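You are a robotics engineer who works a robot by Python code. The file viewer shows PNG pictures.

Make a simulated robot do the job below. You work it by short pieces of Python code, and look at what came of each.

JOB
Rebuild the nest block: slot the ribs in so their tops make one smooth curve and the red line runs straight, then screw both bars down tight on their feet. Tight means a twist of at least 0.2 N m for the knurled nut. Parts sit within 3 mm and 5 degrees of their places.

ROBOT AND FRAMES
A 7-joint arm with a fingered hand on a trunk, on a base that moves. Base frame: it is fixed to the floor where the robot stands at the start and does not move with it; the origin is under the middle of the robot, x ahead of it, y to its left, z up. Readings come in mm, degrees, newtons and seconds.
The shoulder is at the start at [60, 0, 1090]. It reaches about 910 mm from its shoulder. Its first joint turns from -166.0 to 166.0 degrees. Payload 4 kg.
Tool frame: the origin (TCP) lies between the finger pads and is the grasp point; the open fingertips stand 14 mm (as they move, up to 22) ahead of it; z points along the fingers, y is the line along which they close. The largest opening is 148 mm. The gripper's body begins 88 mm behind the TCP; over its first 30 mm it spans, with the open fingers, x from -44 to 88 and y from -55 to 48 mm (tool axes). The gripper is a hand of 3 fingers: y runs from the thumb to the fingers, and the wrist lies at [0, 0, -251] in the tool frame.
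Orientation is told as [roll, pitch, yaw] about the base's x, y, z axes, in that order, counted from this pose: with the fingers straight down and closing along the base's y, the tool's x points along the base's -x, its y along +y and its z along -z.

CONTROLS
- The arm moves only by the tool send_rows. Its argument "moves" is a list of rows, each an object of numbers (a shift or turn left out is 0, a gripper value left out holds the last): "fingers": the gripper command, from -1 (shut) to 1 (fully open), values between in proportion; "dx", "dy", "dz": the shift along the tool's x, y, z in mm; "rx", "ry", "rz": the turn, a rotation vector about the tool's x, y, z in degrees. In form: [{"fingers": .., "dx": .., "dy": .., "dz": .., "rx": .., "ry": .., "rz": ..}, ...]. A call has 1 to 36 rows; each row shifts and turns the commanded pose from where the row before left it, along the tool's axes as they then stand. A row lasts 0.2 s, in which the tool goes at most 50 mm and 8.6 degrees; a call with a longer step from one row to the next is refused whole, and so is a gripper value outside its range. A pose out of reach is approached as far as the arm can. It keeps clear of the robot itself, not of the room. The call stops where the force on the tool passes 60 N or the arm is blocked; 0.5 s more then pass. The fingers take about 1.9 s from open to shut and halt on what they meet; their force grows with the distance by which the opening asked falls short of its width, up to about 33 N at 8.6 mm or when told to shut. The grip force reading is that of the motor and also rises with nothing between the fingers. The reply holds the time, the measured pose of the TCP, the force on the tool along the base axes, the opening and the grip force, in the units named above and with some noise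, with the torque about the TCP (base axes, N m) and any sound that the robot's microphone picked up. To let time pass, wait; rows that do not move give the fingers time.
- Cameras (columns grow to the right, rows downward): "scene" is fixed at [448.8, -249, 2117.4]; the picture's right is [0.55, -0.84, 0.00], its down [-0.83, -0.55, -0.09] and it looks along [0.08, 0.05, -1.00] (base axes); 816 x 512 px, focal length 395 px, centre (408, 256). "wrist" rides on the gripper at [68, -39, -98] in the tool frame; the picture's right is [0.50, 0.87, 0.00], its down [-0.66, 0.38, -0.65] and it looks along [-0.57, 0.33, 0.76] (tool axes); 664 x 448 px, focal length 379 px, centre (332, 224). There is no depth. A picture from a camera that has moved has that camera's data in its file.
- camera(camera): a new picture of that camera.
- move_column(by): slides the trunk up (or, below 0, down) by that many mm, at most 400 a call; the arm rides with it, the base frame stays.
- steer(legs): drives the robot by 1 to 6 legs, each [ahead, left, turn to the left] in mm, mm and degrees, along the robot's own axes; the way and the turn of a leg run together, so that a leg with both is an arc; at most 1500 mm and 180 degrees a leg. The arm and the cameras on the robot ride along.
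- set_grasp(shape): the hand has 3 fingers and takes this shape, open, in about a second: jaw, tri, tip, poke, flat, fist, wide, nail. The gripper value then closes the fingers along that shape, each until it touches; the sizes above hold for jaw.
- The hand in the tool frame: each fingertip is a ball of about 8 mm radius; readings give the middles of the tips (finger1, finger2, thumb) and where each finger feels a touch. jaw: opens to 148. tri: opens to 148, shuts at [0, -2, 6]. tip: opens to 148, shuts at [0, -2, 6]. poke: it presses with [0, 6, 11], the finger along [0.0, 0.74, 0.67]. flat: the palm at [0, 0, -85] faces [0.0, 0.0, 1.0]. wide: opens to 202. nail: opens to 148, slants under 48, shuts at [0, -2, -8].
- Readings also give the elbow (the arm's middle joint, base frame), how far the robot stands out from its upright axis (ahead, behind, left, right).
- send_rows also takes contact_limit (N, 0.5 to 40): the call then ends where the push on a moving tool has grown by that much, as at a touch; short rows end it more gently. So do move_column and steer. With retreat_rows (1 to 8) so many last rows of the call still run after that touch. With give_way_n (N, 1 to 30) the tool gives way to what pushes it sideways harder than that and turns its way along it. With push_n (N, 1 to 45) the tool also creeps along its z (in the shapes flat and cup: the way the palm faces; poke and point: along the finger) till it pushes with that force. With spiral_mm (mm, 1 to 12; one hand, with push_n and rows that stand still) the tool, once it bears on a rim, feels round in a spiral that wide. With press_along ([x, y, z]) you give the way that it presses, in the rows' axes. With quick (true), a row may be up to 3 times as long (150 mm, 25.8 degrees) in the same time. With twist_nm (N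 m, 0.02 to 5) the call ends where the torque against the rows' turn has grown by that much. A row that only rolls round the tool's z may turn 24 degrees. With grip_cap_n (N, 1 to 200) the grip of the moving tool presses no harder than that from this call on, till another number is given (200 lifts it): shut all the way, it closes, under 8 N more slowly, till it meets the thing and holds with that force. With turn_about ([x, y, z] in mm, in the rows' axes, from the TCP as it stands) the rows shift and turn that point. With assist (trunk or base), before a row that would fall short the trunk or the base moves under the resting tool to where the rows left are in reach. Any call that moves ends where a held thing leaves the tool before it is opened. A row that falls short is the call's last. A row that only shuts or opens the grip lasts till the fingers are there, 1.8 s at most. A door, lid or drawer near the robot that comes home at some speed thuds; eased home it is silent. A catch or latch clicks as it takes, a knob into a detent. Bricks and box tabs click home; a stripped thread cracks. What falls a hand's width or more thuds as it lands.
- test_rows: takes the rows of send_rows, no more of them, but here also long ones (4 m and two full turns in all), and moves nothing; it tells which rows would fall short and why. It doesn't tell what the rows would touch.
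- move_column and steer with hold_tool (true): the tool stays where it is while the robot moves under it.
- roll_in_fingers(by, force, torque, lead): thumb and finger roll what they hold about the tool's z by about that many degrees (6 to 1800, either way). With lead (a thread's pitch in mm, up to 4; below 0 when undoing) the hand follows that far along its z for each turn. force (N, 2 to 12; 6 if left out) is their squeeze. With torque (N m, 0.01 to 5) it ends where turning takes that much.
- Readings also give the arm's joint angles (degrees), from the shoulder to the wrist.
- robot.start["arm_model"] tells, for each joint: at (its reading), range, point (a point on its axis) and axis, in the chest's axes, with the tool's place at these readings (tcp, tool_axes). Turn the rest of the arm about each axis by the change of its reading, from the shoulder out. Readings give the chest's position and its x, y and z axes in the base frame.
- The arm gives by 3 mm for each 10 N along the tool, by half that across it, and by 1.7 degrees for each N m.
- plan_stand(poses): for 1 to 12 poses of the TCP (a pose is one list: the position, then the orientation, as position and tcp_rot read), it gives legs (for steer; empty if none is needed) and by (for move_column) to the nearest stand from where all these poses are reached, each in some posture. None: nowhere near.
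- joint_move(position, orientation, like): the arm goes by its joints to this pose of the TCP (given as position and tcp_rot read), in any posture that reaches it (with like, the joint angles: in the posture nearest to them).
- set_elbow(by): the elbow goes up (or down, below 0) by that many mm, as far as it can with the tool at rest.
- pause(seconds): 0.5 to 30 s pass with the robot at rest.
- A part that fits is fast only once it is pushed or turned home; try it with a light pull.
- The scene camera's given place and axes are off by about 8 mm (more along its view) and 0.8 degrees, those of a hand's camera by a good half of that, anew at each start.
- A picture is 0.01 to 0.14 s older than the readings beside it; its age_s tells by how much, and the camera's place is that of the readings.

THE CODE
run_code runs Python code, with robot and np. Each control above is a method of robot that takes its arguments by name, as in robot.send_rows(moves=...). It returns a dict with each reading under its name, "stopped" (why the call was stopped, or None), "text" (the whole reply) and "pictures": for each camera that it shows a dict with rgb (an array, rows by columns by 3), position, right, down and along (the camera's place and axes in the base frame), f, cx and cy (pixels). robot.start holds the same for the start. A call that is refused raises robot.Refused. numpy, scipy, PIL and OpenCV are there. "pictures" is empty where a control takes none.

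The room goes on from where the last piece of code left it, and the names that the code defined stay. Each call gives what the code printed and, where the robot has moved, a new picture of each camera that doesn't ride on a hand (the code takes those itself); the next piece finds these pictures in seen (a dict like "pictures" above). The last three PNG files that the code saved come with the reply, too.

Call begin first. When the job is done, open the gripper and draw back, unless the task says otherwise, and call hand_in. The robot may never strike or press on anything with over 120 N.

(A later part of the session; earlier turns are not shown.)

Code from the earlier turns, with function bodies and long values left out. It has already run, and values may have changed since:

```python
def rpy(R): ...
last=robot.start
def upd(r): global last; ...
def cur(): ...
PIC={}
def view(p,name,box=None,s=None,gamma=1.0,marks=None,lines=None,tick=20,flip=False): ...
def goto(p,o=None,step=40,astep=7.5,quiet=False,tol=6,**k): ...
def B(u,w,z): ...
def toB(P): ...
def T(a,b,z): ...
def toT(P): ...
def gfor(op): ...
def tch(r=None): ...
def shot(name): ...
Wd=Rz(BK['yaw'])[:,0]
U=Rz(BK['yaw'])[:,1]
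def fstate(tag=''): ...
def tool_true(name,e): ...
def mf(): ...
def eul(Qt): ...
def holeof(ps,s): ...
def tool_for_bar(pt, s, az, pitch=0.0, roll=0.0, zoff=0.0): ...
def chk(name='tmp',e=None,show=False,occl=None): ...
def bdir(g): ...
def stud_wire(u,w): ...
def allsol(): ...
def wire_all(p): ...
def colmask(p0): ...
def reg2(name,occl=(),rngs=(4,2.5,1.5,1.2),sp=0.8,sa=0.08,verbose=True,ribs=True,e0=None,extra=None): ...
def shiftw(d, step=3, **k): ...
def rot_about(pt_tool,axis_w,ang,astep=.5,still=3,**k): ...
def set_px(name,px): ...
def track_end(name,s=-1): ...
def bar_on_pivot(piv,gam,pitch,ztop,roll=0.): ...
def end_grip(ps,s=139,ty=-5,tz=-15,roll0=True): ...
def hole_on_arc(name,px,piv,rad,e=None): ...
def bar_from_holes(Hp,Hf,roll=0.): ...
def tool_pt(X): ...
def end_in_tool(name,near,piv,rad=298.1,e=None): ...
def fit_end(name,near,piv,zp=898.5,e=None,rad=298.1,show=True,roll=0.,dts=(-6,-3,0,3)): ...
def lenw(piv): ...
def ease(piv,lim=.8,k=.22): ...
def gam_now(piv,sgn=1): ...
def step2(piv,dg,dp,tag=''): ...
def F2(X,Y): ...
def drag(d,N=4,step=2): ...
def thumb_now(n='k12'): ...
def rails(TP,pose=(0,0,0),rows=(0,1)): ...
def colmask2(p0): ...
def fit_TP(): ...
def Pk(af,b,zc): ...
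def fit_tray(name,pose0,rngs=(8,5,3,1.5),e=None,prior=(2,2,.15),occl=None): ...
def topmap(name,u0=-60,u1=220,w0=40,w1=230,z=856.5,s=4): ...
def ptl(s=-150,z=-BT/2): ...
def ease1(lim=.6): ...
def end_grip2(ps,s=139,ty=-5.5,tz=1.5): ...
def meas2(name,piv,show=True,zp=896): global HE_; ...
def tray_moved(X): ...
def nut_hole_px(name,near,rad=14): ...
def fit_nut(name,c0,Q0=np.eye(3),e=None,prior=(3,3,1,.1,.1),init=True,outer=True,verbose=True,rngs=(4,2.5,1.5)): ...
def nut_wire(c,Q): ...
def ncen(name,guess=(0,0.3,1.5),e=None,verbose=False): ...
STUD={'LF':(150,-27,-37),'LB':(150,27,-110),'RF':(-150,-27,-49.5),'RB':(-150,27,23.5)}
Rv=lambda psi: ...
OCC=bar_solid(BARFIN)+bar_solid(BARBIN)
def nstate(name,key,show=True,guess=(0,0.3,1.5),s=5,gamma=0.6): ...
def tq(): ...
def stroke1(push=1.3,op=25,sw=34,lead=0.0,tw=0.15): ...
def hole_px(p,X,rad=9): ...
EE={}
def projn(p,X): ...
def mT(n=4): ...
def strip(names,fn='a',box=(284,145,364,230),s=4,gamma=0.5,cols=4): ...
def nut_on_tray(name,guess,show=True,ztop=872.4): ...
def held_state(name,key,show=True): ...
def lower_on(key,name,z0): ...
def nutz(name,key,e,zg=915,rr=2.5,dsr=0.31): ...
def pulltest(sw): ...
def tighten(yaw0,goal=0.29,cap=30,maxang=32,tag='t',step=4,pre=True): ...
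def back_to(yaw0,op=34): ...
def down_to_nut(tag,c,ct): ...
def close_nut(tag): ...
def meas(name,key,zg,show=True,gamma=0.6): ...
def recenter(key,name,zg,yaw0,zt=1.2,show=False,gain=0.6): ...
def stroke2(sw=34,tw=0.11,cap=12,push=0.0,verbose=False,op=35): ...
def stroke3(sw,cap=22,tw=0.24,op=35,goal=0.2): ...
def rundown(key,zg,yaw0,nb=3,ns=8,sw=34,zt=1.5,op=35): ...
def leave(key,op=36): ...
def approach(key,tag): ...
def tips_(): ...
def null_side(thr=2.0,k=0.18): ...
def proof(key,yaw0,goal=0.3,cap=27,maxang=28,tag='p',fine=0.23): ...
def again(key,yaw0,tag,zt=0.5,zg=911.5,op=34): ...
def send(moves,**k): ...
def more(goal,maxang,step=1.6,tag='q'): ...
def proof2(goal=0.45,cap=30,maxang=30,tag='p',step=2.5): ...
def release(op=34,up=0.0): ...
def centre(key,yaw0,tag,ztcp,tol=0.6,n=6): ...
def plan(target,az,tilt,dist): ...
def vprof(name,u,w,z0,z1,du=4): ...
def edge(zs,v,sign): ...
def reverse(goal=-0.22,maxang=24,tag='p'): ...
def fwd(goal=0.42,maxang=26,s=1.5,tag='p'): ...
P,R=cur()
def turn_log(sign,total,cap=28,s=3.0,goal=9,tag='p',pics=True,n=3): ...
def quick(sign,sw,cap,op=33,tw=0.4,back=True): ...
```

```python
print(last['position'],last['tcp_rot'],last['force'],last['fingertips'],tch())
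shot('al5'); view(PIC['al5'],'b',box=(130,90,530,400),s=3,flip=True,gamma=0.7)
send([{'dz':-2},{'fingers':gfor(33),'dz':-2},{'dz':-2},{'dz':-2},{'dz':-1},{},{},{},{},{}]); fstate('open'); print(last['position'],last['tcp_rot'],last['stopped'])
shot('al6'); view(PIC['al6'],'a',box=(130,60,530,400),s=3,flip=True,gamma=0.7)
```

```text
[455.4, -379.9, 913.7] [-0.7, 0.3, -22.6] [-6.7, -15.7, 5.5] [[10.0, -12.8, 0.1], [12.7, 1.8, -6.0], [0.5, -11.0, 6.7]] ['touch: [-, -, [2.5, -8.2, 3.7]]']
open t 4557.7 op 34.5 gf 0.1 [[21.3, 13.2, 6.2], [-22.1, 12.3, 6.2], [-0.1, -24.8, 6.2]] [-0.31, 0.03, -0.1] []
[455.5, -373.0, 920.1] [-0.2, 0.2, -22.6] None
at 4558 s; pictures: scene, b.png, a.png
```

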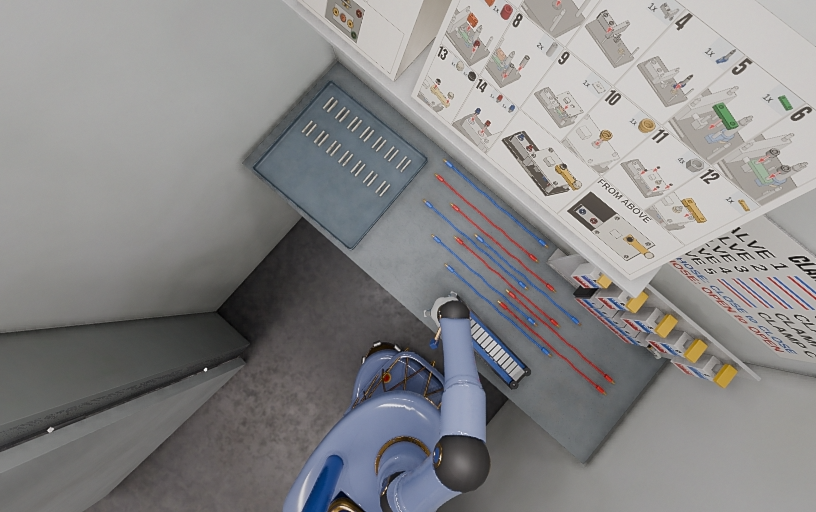

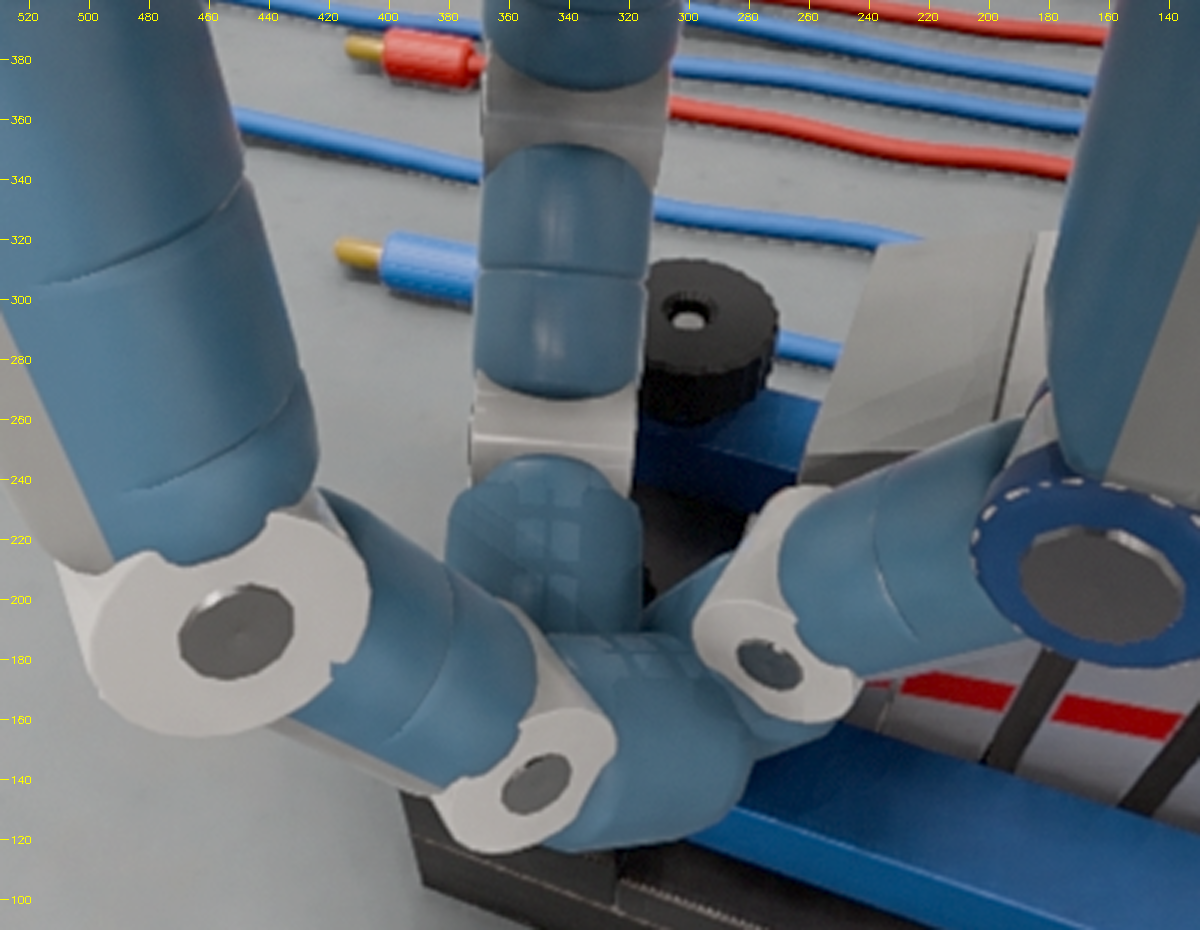

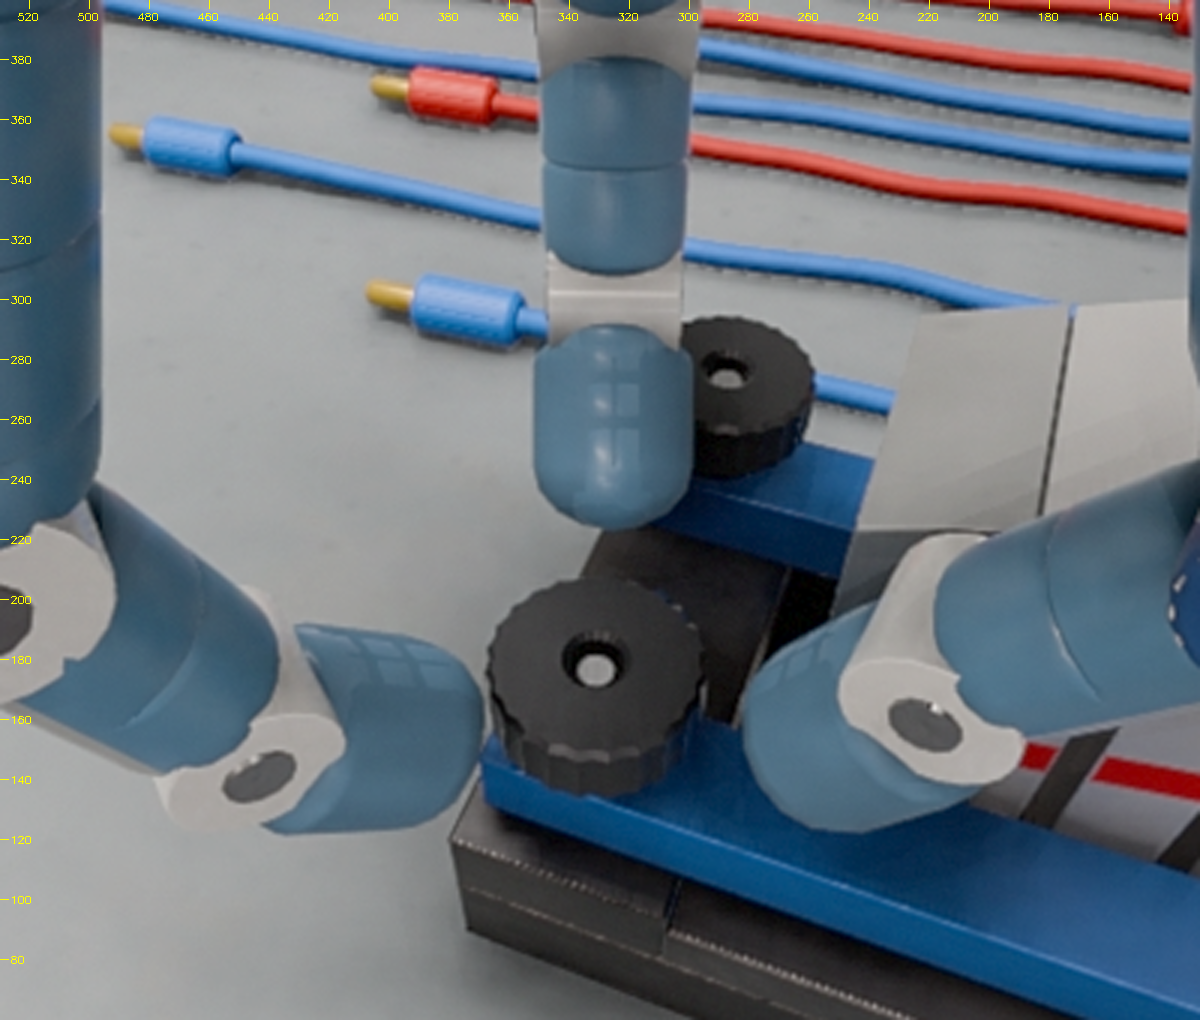

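```python
send([{'rz':4}]*3+[{},{}],contact_limit=3)
send([{'fingers':gfor(32)},{},{}]); fstate()
centre('LF',-52,'al7',911.6,tol=0.7,n=7)
Ts=turn_log(-1,27,cap=28,goal=0.40)
```

```text
t 4559.7 op 30.7 gf 0.0 [[18.7, 11.1, 4.7], [-19.1, 11.2, 6.3], [-0.8, -23.0, 5.9]] [0.08, -0.05, -0.05] []
Traceback (most recent call last):
  File "code297", line 3, in <module>
    centre('LF',-52,'al7',911.6,tol=0.7,n=7)
    ~~~~~~^^^^^^^^^^^^^^^^^^^^^^^^^^^^^^^^^^
  File "code283", line 16, in centre
    assert np.linalg.norm(d)<9
           ^^^^^^^^^^^^^^^^^^^
AssertionError
at 4561 s; pictures: scene
```

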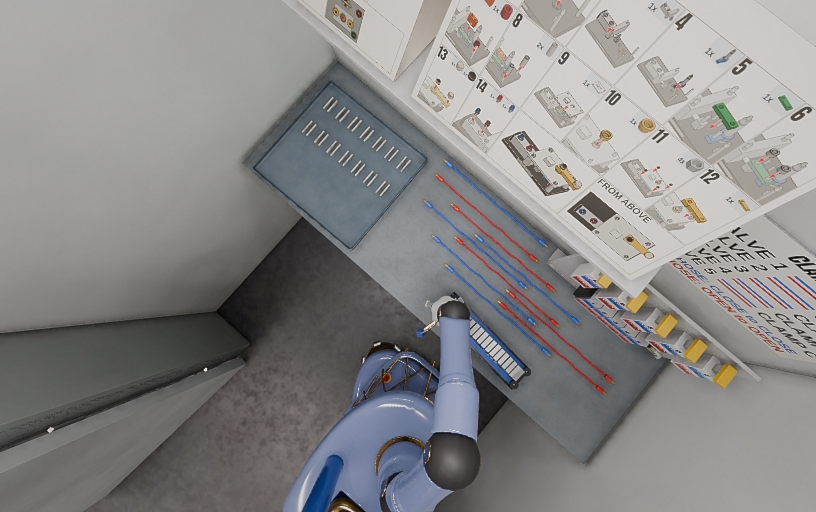

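```python
def centre(key,yaw0,tag,ztcp,tol=0.6,n=6,znut=911.8):
    u,w,_=STUD[key]
    dy=(last['tcp_rot'][2]-yaw0+180)%360-180; k=max(1,int(abs(dy)/5))
    if abs(dy)>1: send([{'rz':dy/k}]*k+[{},{}],contact_limit=3)
    if last['stopped']: print(last['stopped'])
    for i in range(n):
        shot(tag); e,m=reg2(tag,occl=OCC,rngs=(7,4,2.5,1.5,1.2),verbose=False); EE[tag]=e
        Pt,Rt=tool_true(tag,e); b=toB(Pt); z=nutz(tag,key,e,znut)[0]
        d=(u-b[0])*U+(w-b[1])*Wd+np.array([0,0,ztcp-b[2]])
        ok=abs(z-znut)<1.0
        if ok and np.hypot(d[0],d[1])<tol and abs(d[2])<0.7: break
        assert np.hypot(d[0],d[1])<6 and abs(d[2])<14,d
        if d[2]<-4 and np.hypot(d[0],d[1])>1.3: d[2]=0
        dt=Rt.T@d*(0.55 if np.linalg.norm(d)<2.5 else 0.8)
        if np.linalg.norm(dt)>3: send([{'dx':dt[0]/3,'dy':dt[1]/3,'dz':dt[2]/3}]*3+[{},{}],contact_limit=3)
        else: send([{'dx':dt[0],'dy':dt[1],'dz':dt[2]},{},{}])
    print('centred',i,b,'nut top %.2f'%z,'yaw %.1f'%rpy(Rt)[2],tch())
    return z
centre('LF',-52,'al7',911.6,tol=0.7,n=8)
Ts=turn_log(-1,27,cap=28,goal=0.40)
```

```text
centred 5 [150.04 -26.93 912.06] nut top 911.20 yaw -51.7 []
T0 0.04 -49:-0.03 -46:-0.11 -43:-0.18 -40:-0.21 -38:-0.27 -34:-0.30 -32:-0.27 -28:-0.30 -25:-0.28
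at 4588 s; pictures: scene, a.png
```

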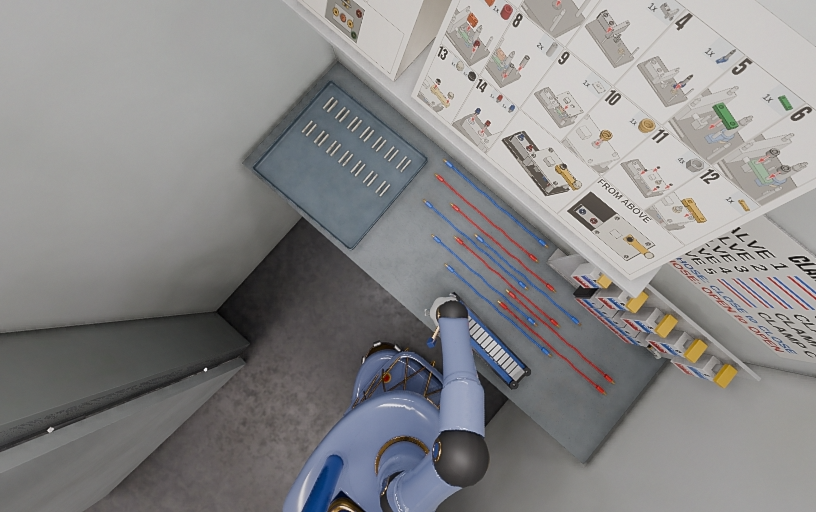

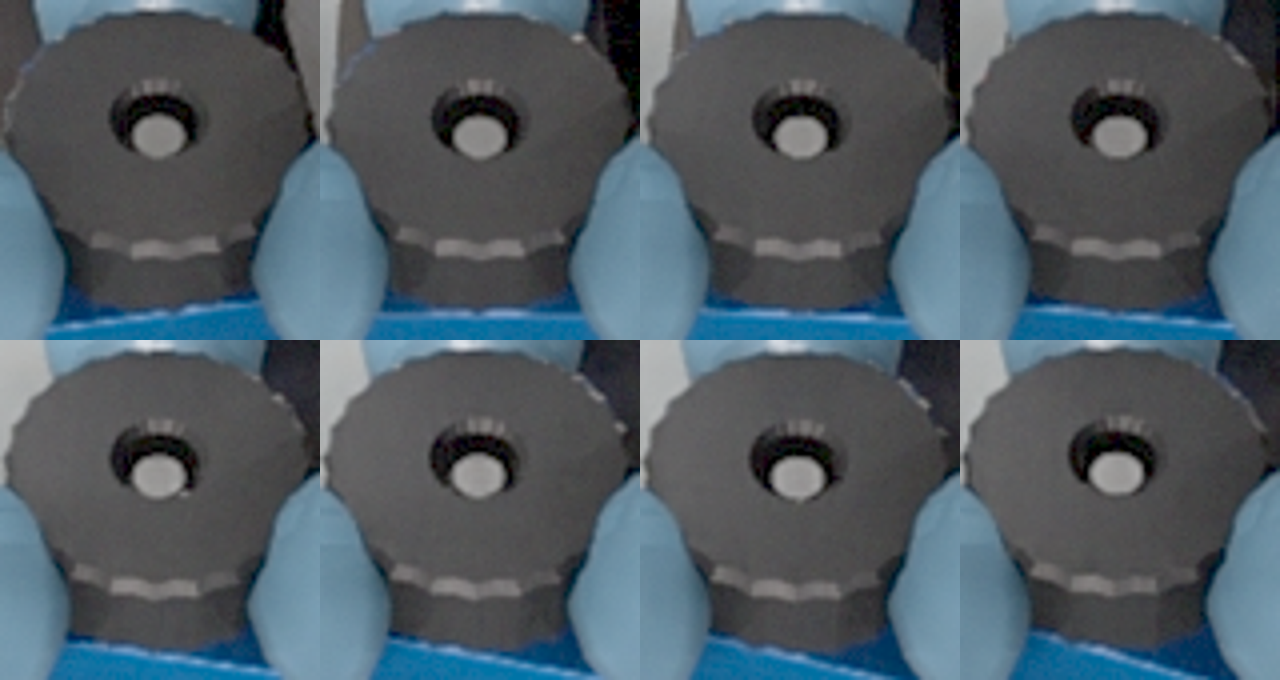

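```python
def reopen(sign,op=32):
    send([{'rz':-2*sign},{}]); send([{'fingers':gfor(op)},{},{},{}])
    if tch(): fstate('open, touching')
for k in range(3):
    reopen(-1)
    centre('LF',-52,'al8',911.7,tol=0.7,n=6)
    Ts=turn_log(-1,28,cap=28,goal=0.42,s=3.5,pics=(k==2),n=2)
    if np.isnan(Ts).any() or np.abs(Ts[-4:]).max()<0.05: break
```

```text
centred 5 [149.84 -27.1  911.96] nut top 911.20 yaw -52.0 []
T0 -0.03 -49:-0.14 -45:-0.24 -42:-0.21 -38:-0.27 -35:-0.24 -32:-0.28 -28:-0.21 -24:-0.22
centred 1 [150.51 -26.91 911.49] nut top 912.00 yaw -52.0 []
T0 -0.08 -49:-0.23 -46:-0.23 -42:-0.22 -38:-0.13 -35:-0.10 -31:-0.19 -28:-0.18 -24:-0.15
centred 3 [150.36 -26.58 911.43] nut top 911.30 yaw -52.0 ['touch: [-, [-34.2, 22.4, 0.6], -]']
finger drift [[13.1, 8.8, 5.0], [-9.0, 12.3, 3.8], [0.4, -19.0, 5.1]]
T0 -0.04 -49:-0.14 -45:-0.21
at 4673 s; pictures: scene, a.png
```

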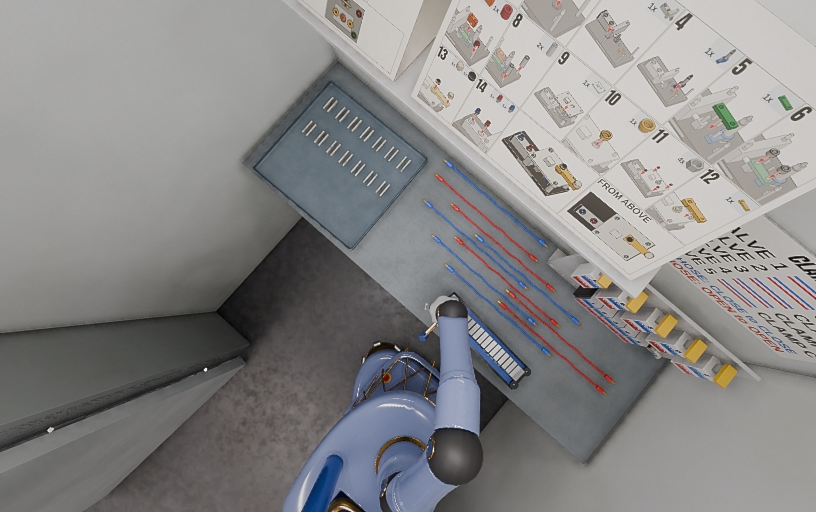

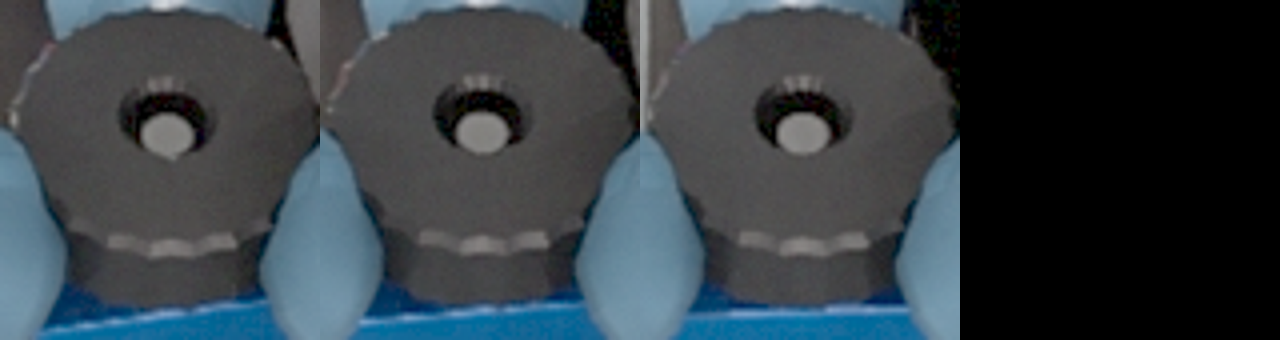

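```python
send([{'dz':-2},{'fingers':gfor(33),'dz':-2},{'dz':-2},{'dz':-2},{'dz':-1},{},{},{},{},{}])
print(last['text'])
```

```text
t: 4675.4
position: [454.8, -373.5, 920.2]
tcp_rot: [-0.4, 0.1, -41.5]
force: [-0.3, 0.1, 0.2]
mean force: [0.05, -0.03, -0.15]
torque: [0.0, 0.02, 0.02]
opening: 34.3
gripper_force: 0.1
shape: tip
fingertips: [[21.2, 11.9, 5.4], [-20.4, 13.2, 5.4], [-0.6, -23.8, 6.5]]
joint angles: [-13.2, 32.9, 14.1, 110.3, -12.4, 38.4, -20.8]
elbow: [249.0, -471.3, 1401.8]
joints allow a turn about the tool's z of: [250.0, -190.0]
trunk travel left (down, up): [-575.0, 15.0]
robot x, y, heading: [-17.2, -493.3, -7.4]
stands out: [522.0, 321.0, 309.0, 310.0]
chest position: [-19.8, -492.7, 1139.1]
chest axes: [[0.9918, -0.1282, -0.0001], [0.1282, 0.9918, -0.0001], [0.0001, 0.0001, 1.0]]
at 4675 s; pictures: scene
```

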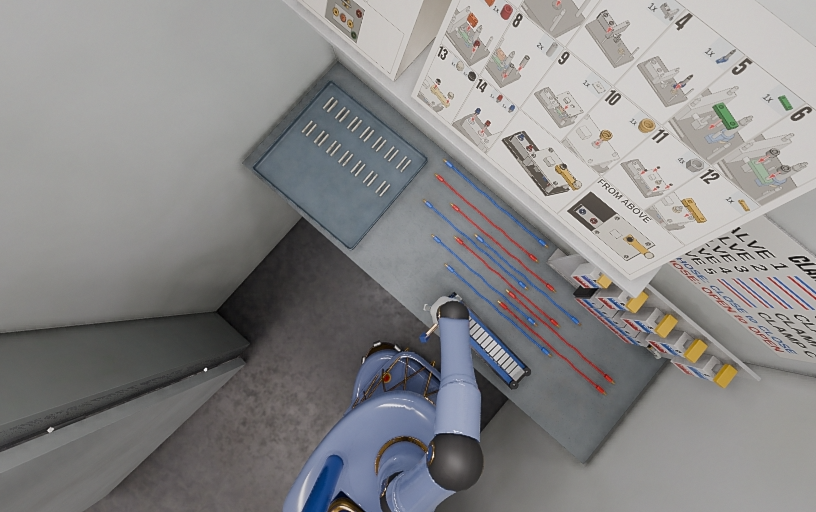

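```python
centre('LF',-52,'c1',911.7)
Ts=turn_log(-1,30,cap=24,s=5,pics=True,tag='q',n=2)
print(tch())
```

```text
centred 3 [149.9  -27.39 911.01] nut top 911.50 yaw -51.9 ['touch: [-, [-34.1, 22.2, 0.7], -]']
T0 0.00 -47:-0.08 -42:-0.21 -38:-0.24 -32:-0.18 -27:-0.14 -22:-0.12
['touch: [[10.9, 6.8, 5.1], [-11.1, 5.7, 5.7], [0.5, -13.4, 5.3]]']
at 4699 s; pictures: scene, a.png
```

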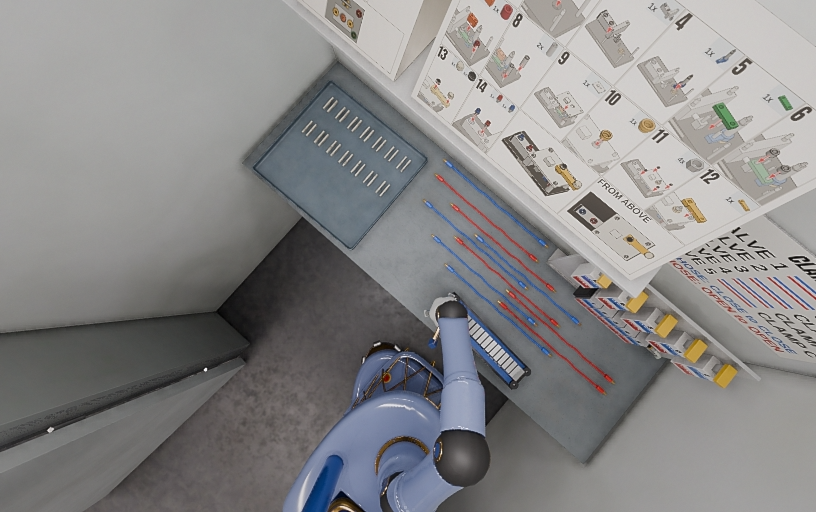

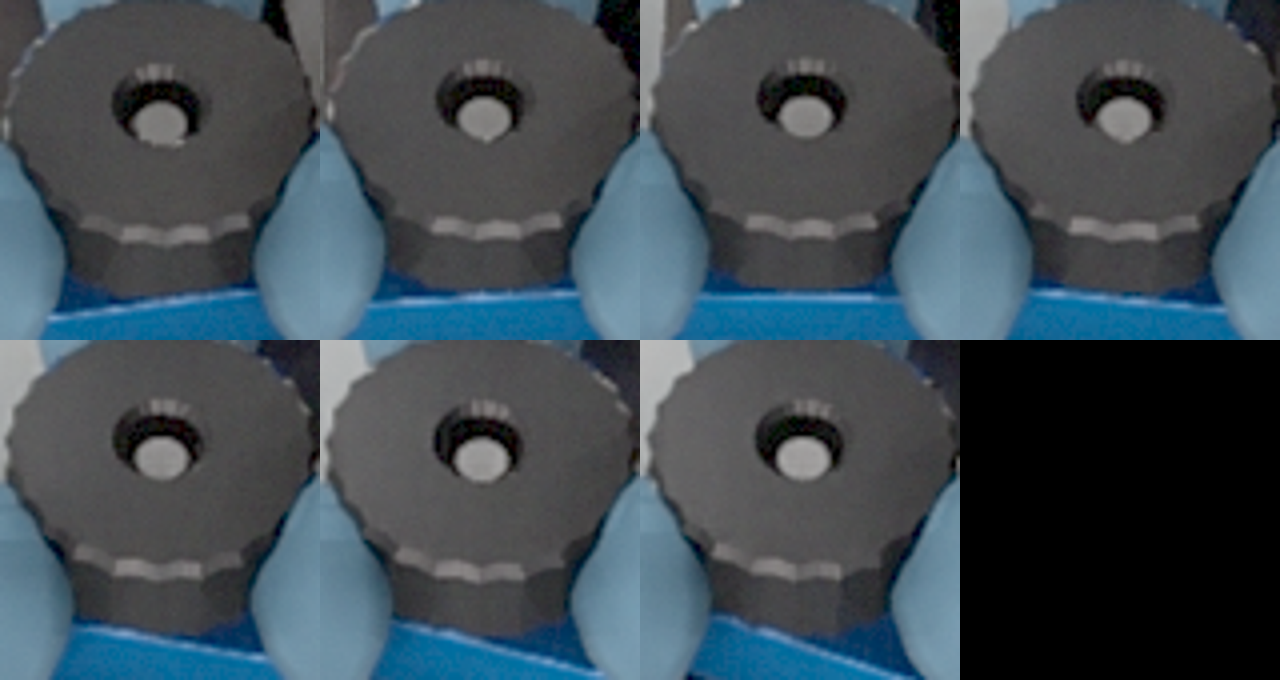

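```python
def back_to(yaw0,op=33,sign=-1):
    reopen(sign,op)
    dy=(last['tcp_rot'][2]-yaw0+180)%360-180; k=max(1,int(abs(dy)/8)+1)
    send([{'rz':dy/k}]*k+[{},{}],contact_limit=3)
    if last['stopped']: print(last['stopped'])
for i in range(2):
    back_to(-52)
    centre('LF',-52,'c1',911.7)
    Ts=turn_log(-1,30,cap=22,s=5,pics=(i==1),tag='q',n=2)
    if np.isnan(Ts).any(): break
print(tch())
```

```text
centred 1 [150.25 -26.95 911.28] nut top 911.40 yaw -52.0 ['touch: [-, [-33.8, 23.0, 0.0], -]']
T0 -0.01 -47:-0.09 -42:-0.17 -38:-0.17 -32:-0.14 -27:-0.14 -22:-0.12
centred 3 [150.3  -26.91 911.51] nut top 911.40 yaw -52.1 ['touch: [-, [-34.3, 23.0, 0.0], -]']
T0 -0.04 -48:-0.11 -42:-0.16 -38:-0.12 -33:-0.08 -28:-0.14 -22:-0.11
['touch: [[11.3, 6.9, 4.8], [-8.5, 7.0, 5.6], [0.5, -13.6, 5.2]]']
at 4756 s; pictures: scene, a.png
```

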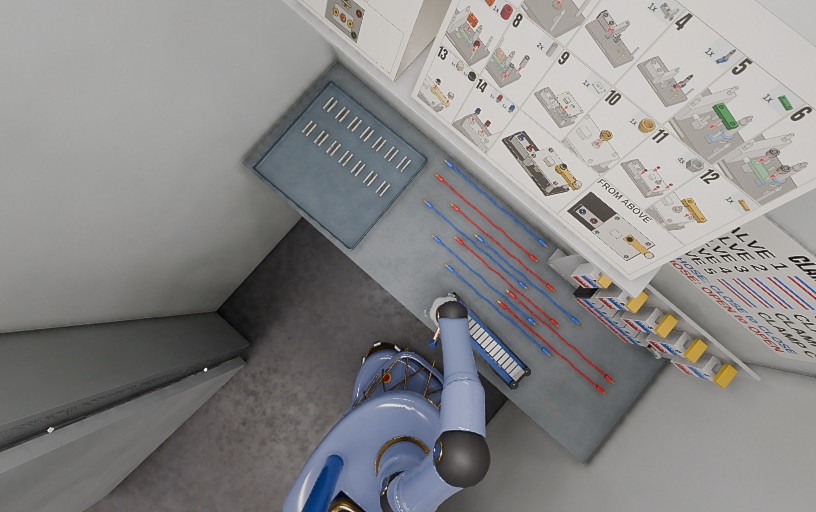

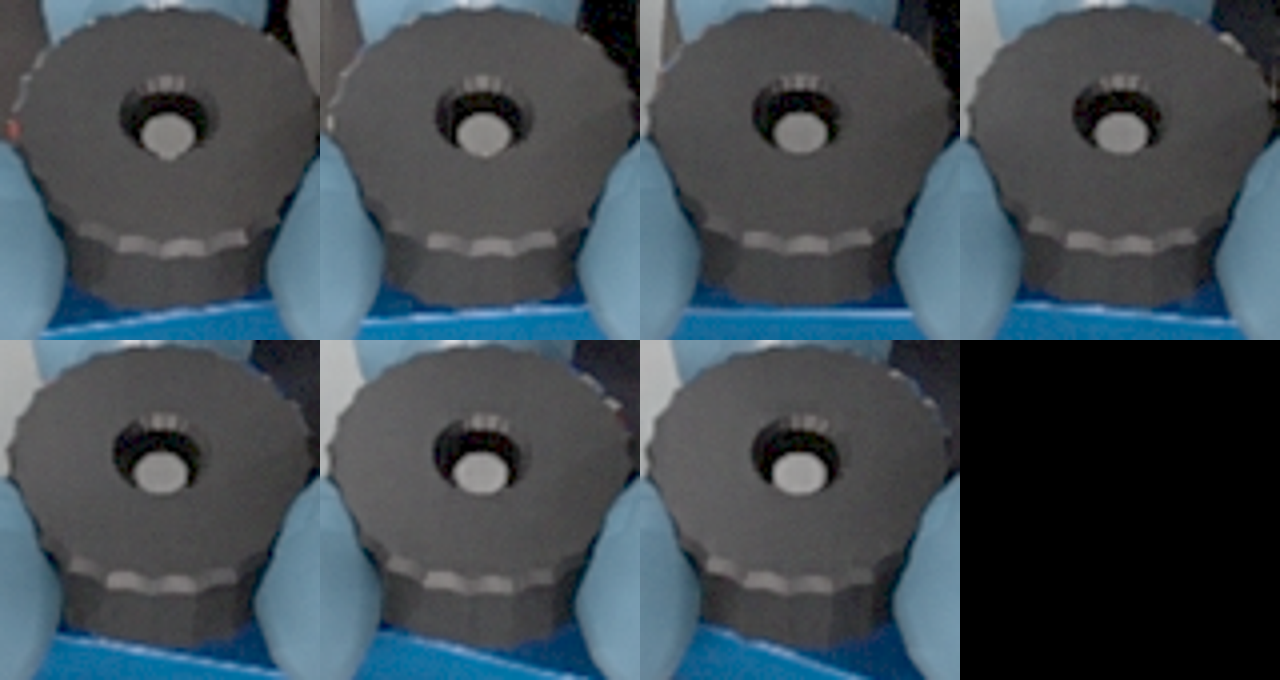

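```python
for i in range(4):
    back_to(-52)
    if i%2==0: centre('LF',-52,'c1',911.7,tol=0.8)
    Ts=turn_log(-1,30,cap=16,s=7.5,pics=(i==3),tag='q',n=2)
    if np.isnan(Ts).any(): break
print(tch())
```

```text
EXTRA {'stopped in row 5': "the force on the tool changed by as much as was asked; the commanded pose now lies on the row's line, as far along as the tool got"}
stopped in row 5: the force on the tool changed by as much as was asked; the commanded pose now lies on the row's line, as far along as the tool got
centred 0 [150.54 -27.02 911.62] nut top 911.50 yaw -52.1 ['touch: [-, [-33.0, 23.5, 1.3], -]']
T0 -0.03 -45:-0.14 -37:-0.12 -30:-0.07 -22:-0.14
T0 -0.06 -45:-0.12 -37:-0.02 -30:-0.07 -22:-0.10
centred 2 [150.04 -27.36 911.79] nut top 911.60 yaw -51.8 []
T0 -0.03 -45:-0.07 -37:-0.07 -29:0.02 -22:-0.04
T0 -0.06 -45:-0.04 -37:-0.04 -30:-0.04 -22:-0.06
['touch: [[12.2, 6.2, 5.8], [-9.8, 6.2, 6.0], [-1.3, -12.0, 5.6]]']
at 4823 s; pictures: scene, a.png
```

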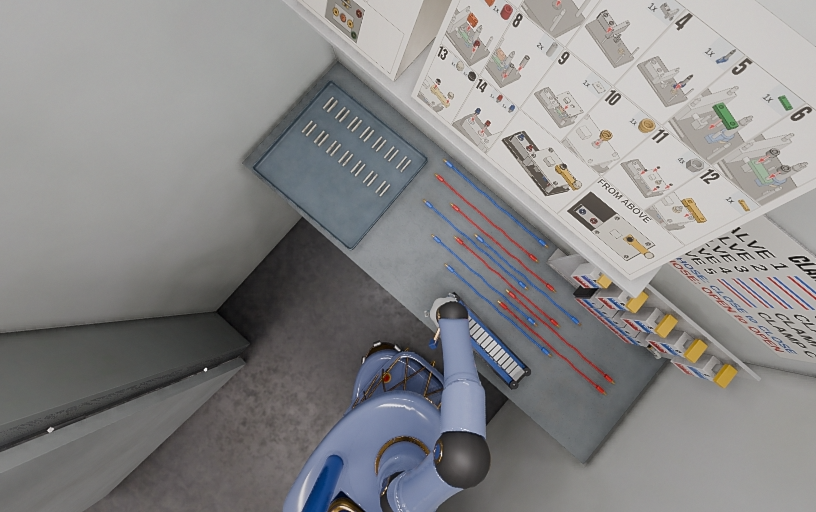

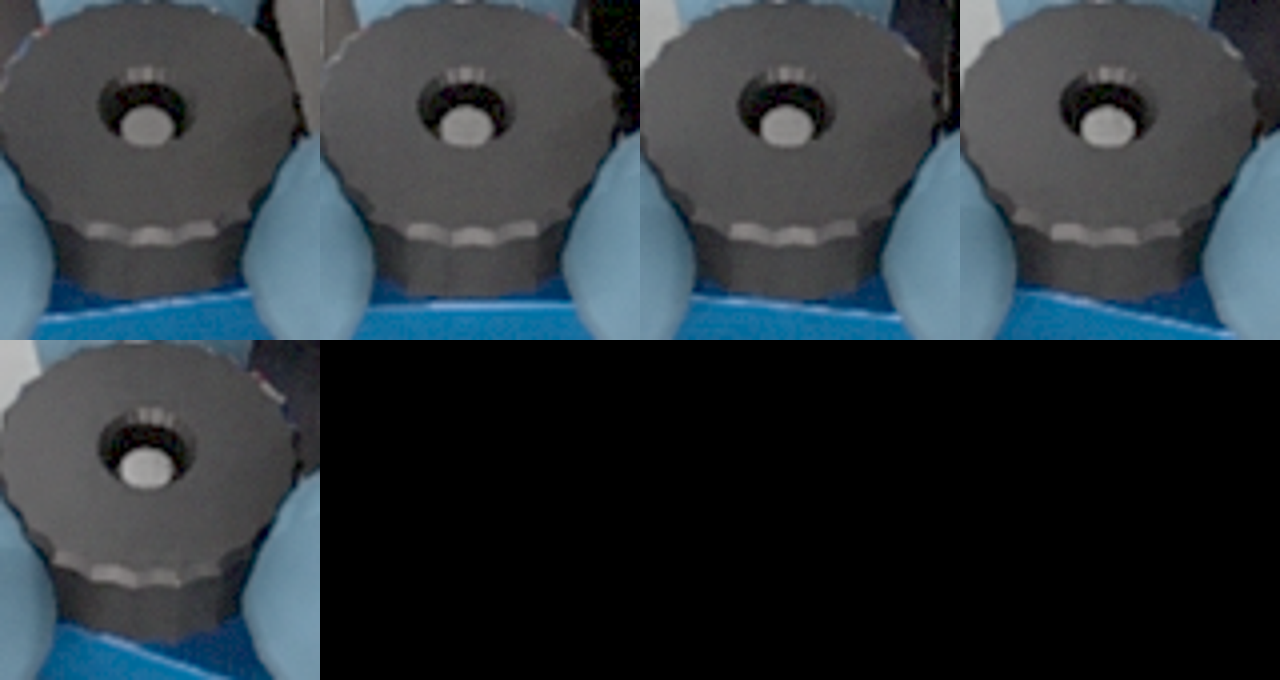

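```python
for i in range(2):
    back_to(-52)
    if i%2==0: centre('LF',-52,'c1',912.0,tol=0.8,znut=912.0)
    Ts=turn_log(-1,30,cap=10,s=7.5,pics=False,tag='q',n=2)
    if np.isnan(Ts).any(): break
send([{'fingers':gfor(34)},{},{},{},{}]); fstate('open')
dy=(last['tcp_rot'][2]-STUD['LF'][2]+180)%360-180
send([{'rz':dy/3}]*3+[{},{}],contact_limit=3); fstate('mid')
send([{'dz':-3}]*5+[{},{}],contact_limit=3); print(last['stopped']); fstate('up')
assert not last['stopped'] and not tch()
send([{'dz':-10}]*5,contact_limit=5); assert not last['stopped']
send([{'dz':-20}]*3+[{}])
approach('RF','r')
centre('RF',-60,'c1',912.2,znut=912.1)
```

```text
centred 2 [149.75 -26.98 912.17] nut top 911.80 yaw -52.1 []
T0 -0.01 -45:-0.01 -37:-0.04 -30:-0.03 -22:-0.02
T0 -0.03 -45:-0.03 -38:-0.04 -30:-0.01 -22:0.00
open t 4857.1 op 34.9 gf 0.1 [[20.8, 12.4, 5.0], [-21.5, 11.9, 6.2], [0.1, -24.7, 6.2]] [0.14, 0.14, 0.2] []
mid t 4858.3 op 34.9 gf 0.1 [[20.8, 12.4, 5.0], [-20.9, 11.3, 4.9], [0.1, -24.7, 6.2]] [-0.15, 0.16, 0.21] []
None
up t 4859.9 op 34.9 gf 0.0 [[20.8, 12.4, 5.0], [-20.6, 12.2, 6.1], [0.1, -24.7, 6.2]] [0.06, -0.15, 0.58] []
t 4866.1 pos [386.5, -664.2, 1036.5] rot [0.4, -0.1, -49.3] F [0.1, -0.9, 0.8] T [-0.02, 0.0, 0.0] open 35.0 gf 0.0 stop None
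t 4867.1 pos [386.4, -664.8, 1000.0] rot [0.0, -0.1, -49.4] F [-0.3, 0.3, 0.6] T [0.01, -0.02, 0.01] open 35.0 gf 0.1 stop None
[-151.81  -26.54  999.89]
[-150.04  -28.26  963.98]
[-150.25  -26.51  927.8 ]
None
 t 4876.6 op 35.0 gf 0.1 [[20.8, 12.4, 5.0], [-20.6, 12.2, 6.1], [0.1, -24.7, 6.2]] [0.03, 0.23, 0.3] []
centred 3 [-150.13  -27.47  912.76] nut top 911.50 yaw -60.1 []
at 4880 s; pictures: scene
```

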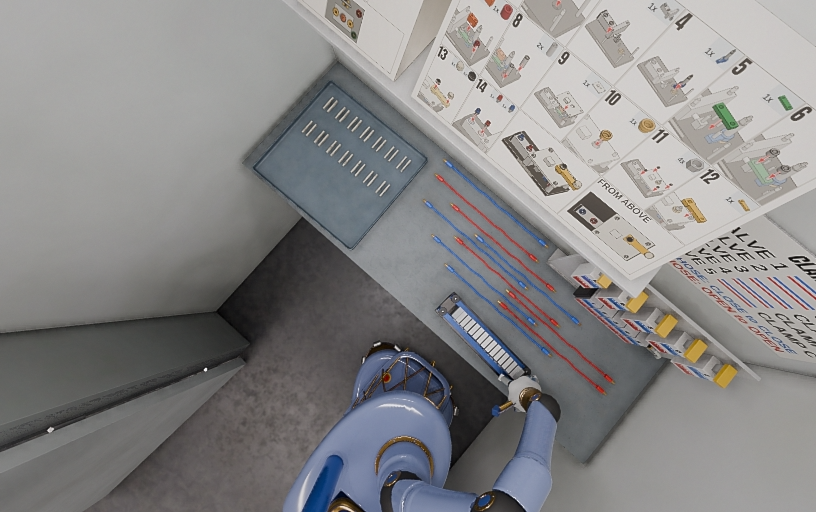

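```python
centre('RF',-60,'c1',911.8,znut=911.7)
Ts=turn_log(-1,24,cap=22,s=4,pics=False,tag='q',n=2)
names=[]
log=[]
for i in range(9):
    send([{'rz':1.5},{'rz':1.5},{},{},{}],twist_nm=0.3)
    f=null_side(); T_=mT(2); log.append('%.0f:%.2f'%(last['tcp_rot'][2],T_[2]))
    shot('p%d'%i); names.append('p%d'%i)
    if T_[2]>0.3: break
print(' '.join(log)); strip(names[-8:]); print(tch())
```

```text
centred 1 [-149.68  -27.11  911.78] nut top 911.60 yaw -60.1 []
T0 0.07 -56:0.01 -52:-0.05 -48:-0.04 -44:-0.06 -40:-0.04 -36:-0.01
-39:0.01 -42:0.06 -45:0.03 -48:0.03 -51:0.03 -54:0.03 -57:0.04 -60:0.12 -63:0.18
['touch: [[10.9, 5.3, 4.7], [-10.8, 5.7, 5.7], [1.2, -13.3, 5.3]]']
at 4913 s; pictures: scene, a.png
```

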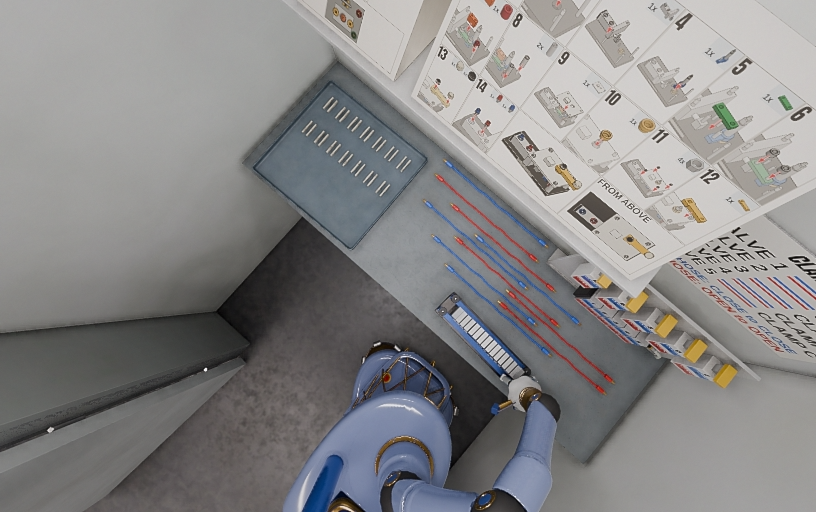

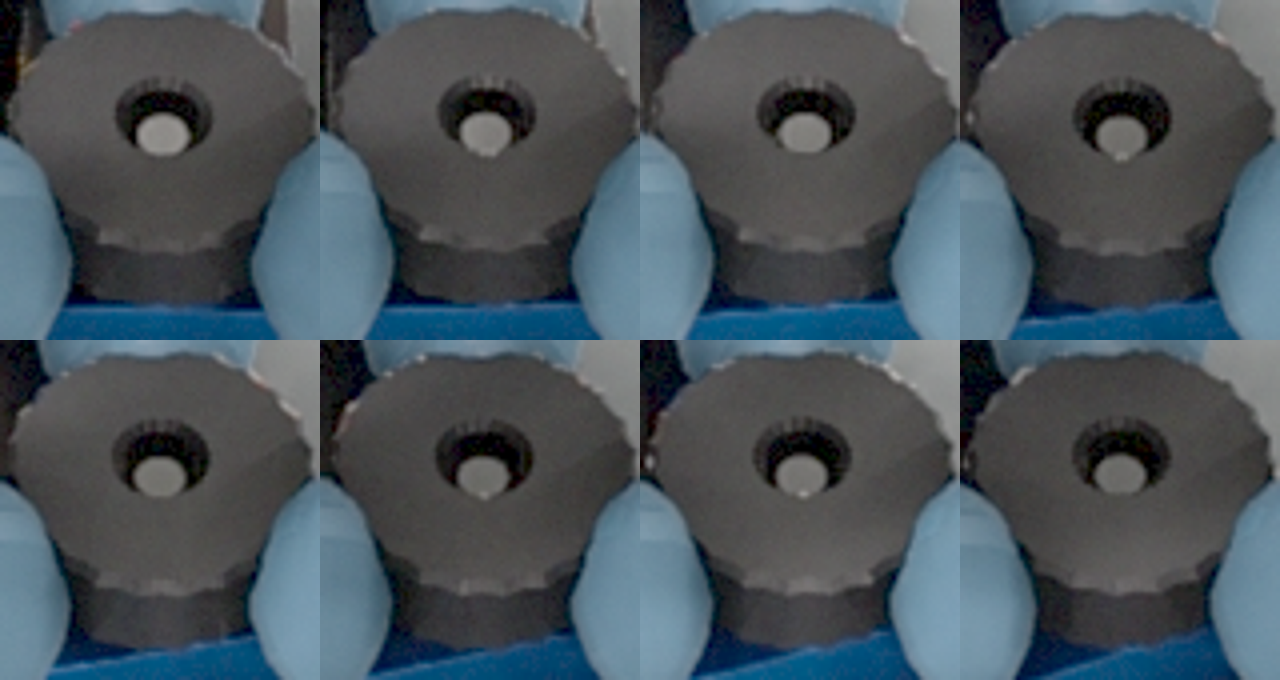

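```python
send([{'rz':-2},{'rz':-2},{},{}]); print(mT(2))
send([{'fingers':gfor(33)},{},{},{}]); fstate('open')
```

```text
[0.01 0.01 0.16]
open t 4915.7 op 32.2 gf 0.0 [[21.1, 12.0, 5.9], [-20.8, 12.1, 6.0], [0.7, -23.8, 6.1]] [0.45, 0.71, -0.65] []
at 4916 s; pictures: scene
```

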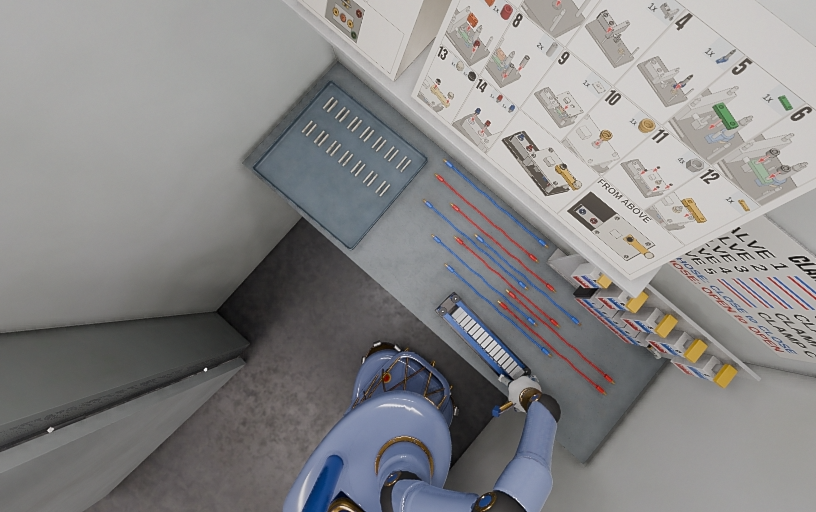

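```python
centre('RF',-36,'c1',911.8,znut=911.7)
Ts=turn_log(+1,21,cap=26,s=3,goal=0.3,pics=True,tag='q',n=2)
print(tch())
```

```text
centred 0 [-150.39  -26.93  911.59] nut top 912.50 yaw -35.7 []
T0 0.03 -39:-0.01 -42:0.05 -45:0.03 -48:0.12 -50:0.23 -53:0.32
['touch: [[11.8, 6.0, 5.5], [-11.2, 6.2, 4.5], [0.1, -13.4, 5.2]]']
at 4932 s; pictures: scene, a.png
```

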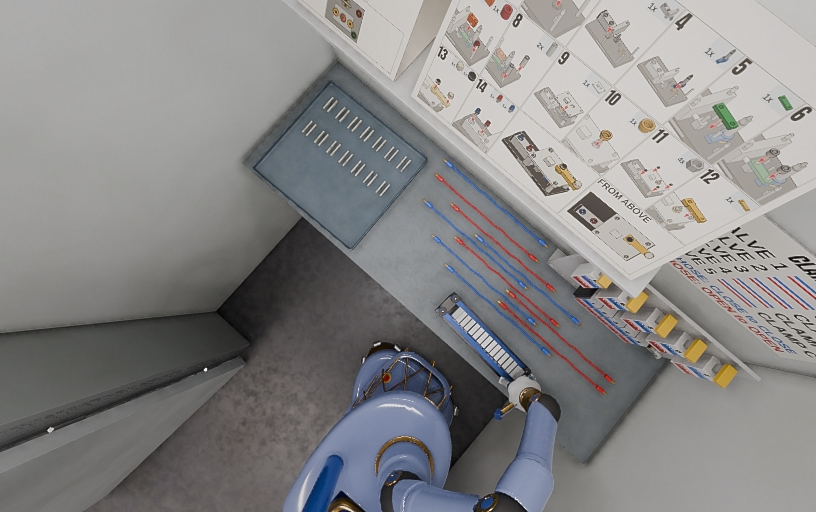

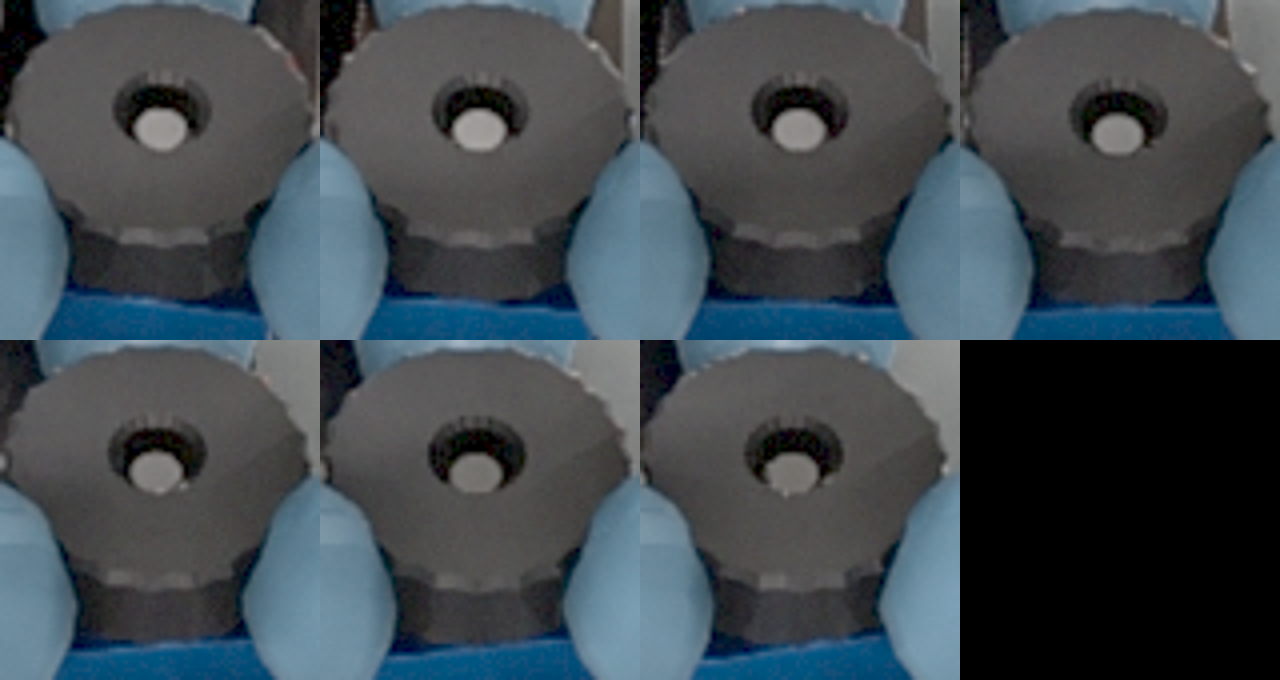

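```python
send([{'rz':-3},{'rz':-3},{'rz':-3},{},{}]); print(mT(2))
send([{'fingers':gfor(34)},{},{},{}]); fstate('open')
centre('RF',-63,'c1',912.6,znut=911.8)
def unstroke(sw=30,cap=12,op=34,verbose=False):
    send([{'fingers':-1},{},{}],grip_cap_n=cap)
    if len(tch())==0 or last['gripper_force']<cap*0.5: send([{},{},{}])
    y0=last['tcp_rot'][2]
    send([{'rz':-sw/4}]*4+[{},{}],twist_nm=0.13); st=last['stopped']; Tz=last['torque'][2]
    dy=(y0-last['tcp_rot'][2]+180)%360-180
    if verbose or st or abs(Tz)>0.09: print('  turn %.1f'%dy,st,'F',last['force'],'Tz %.2f'%Tz,'gf',last['gripper_force'])
    if st: return st
    send([{'fingers':gfor(op)},{},{'rz':sw/2},{'rz':sw/2},{}])
    if tch(): print('   touch after return',tch())
zg=911.6; nback=0
for b in range(3):
    for i in range(6):
        st=unstroke(30,verbose=(i==0)); nback+=1
        if st: break
    if st: break
    zg=recenter('RF','u%d'%nback,zg+0.5,-63,zt=1.0,show=(b==2))
print(nback,zg)
```

```text
[-0.04  0.01  0.15]
open t 4935.1 op 34.2 gf 0.1 [[20.4, 12.9, 5.5], [-22.1, 11.4, 5.4], [0.2, -25.4, 5.7]] [-0.14, 0.08, -0.74] []
centred 2 [-150.52  -27.28  912.23] nut top 911.50 yaw -63.0 []
  turn -30.0 None F [-0.3, -1.7, 1.0] Tz -0.04 gf 8.1
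u6 TCP [-150.32  -27.49  912.47] rpy [ -0.31   0.13 -63.2 ] nut top 911.90 (guess 912.10) res 0.30 score 0.58 e [ 0.61 -0.65 -0.27]
  turn -30.2 None F [-2.9, -2.4, 0.4] Tz -0.05 gf 11.7
u12 TCP [-149.14  -26.62  912.46] rpy [ -0.29   0.02 -62.72] nut top 912.80 (guess 912.50) res 0.30 score 0.56 e [-0.05 -0.59 -0.32]
  turn -29.6 None F [-0.4, -0.1, 0.0] Tz -0.03 gf 12.2
u18 TCP [-150.39  -27.67  914.83] rpy [ -0.3   -0.04 -63.21] nut top 912.95 (guess 913.15) res 0.15 score 0.57 e [0.28 0.97 1.08]
18 913.05
at 5028 s; pictures: scene, a.png
```

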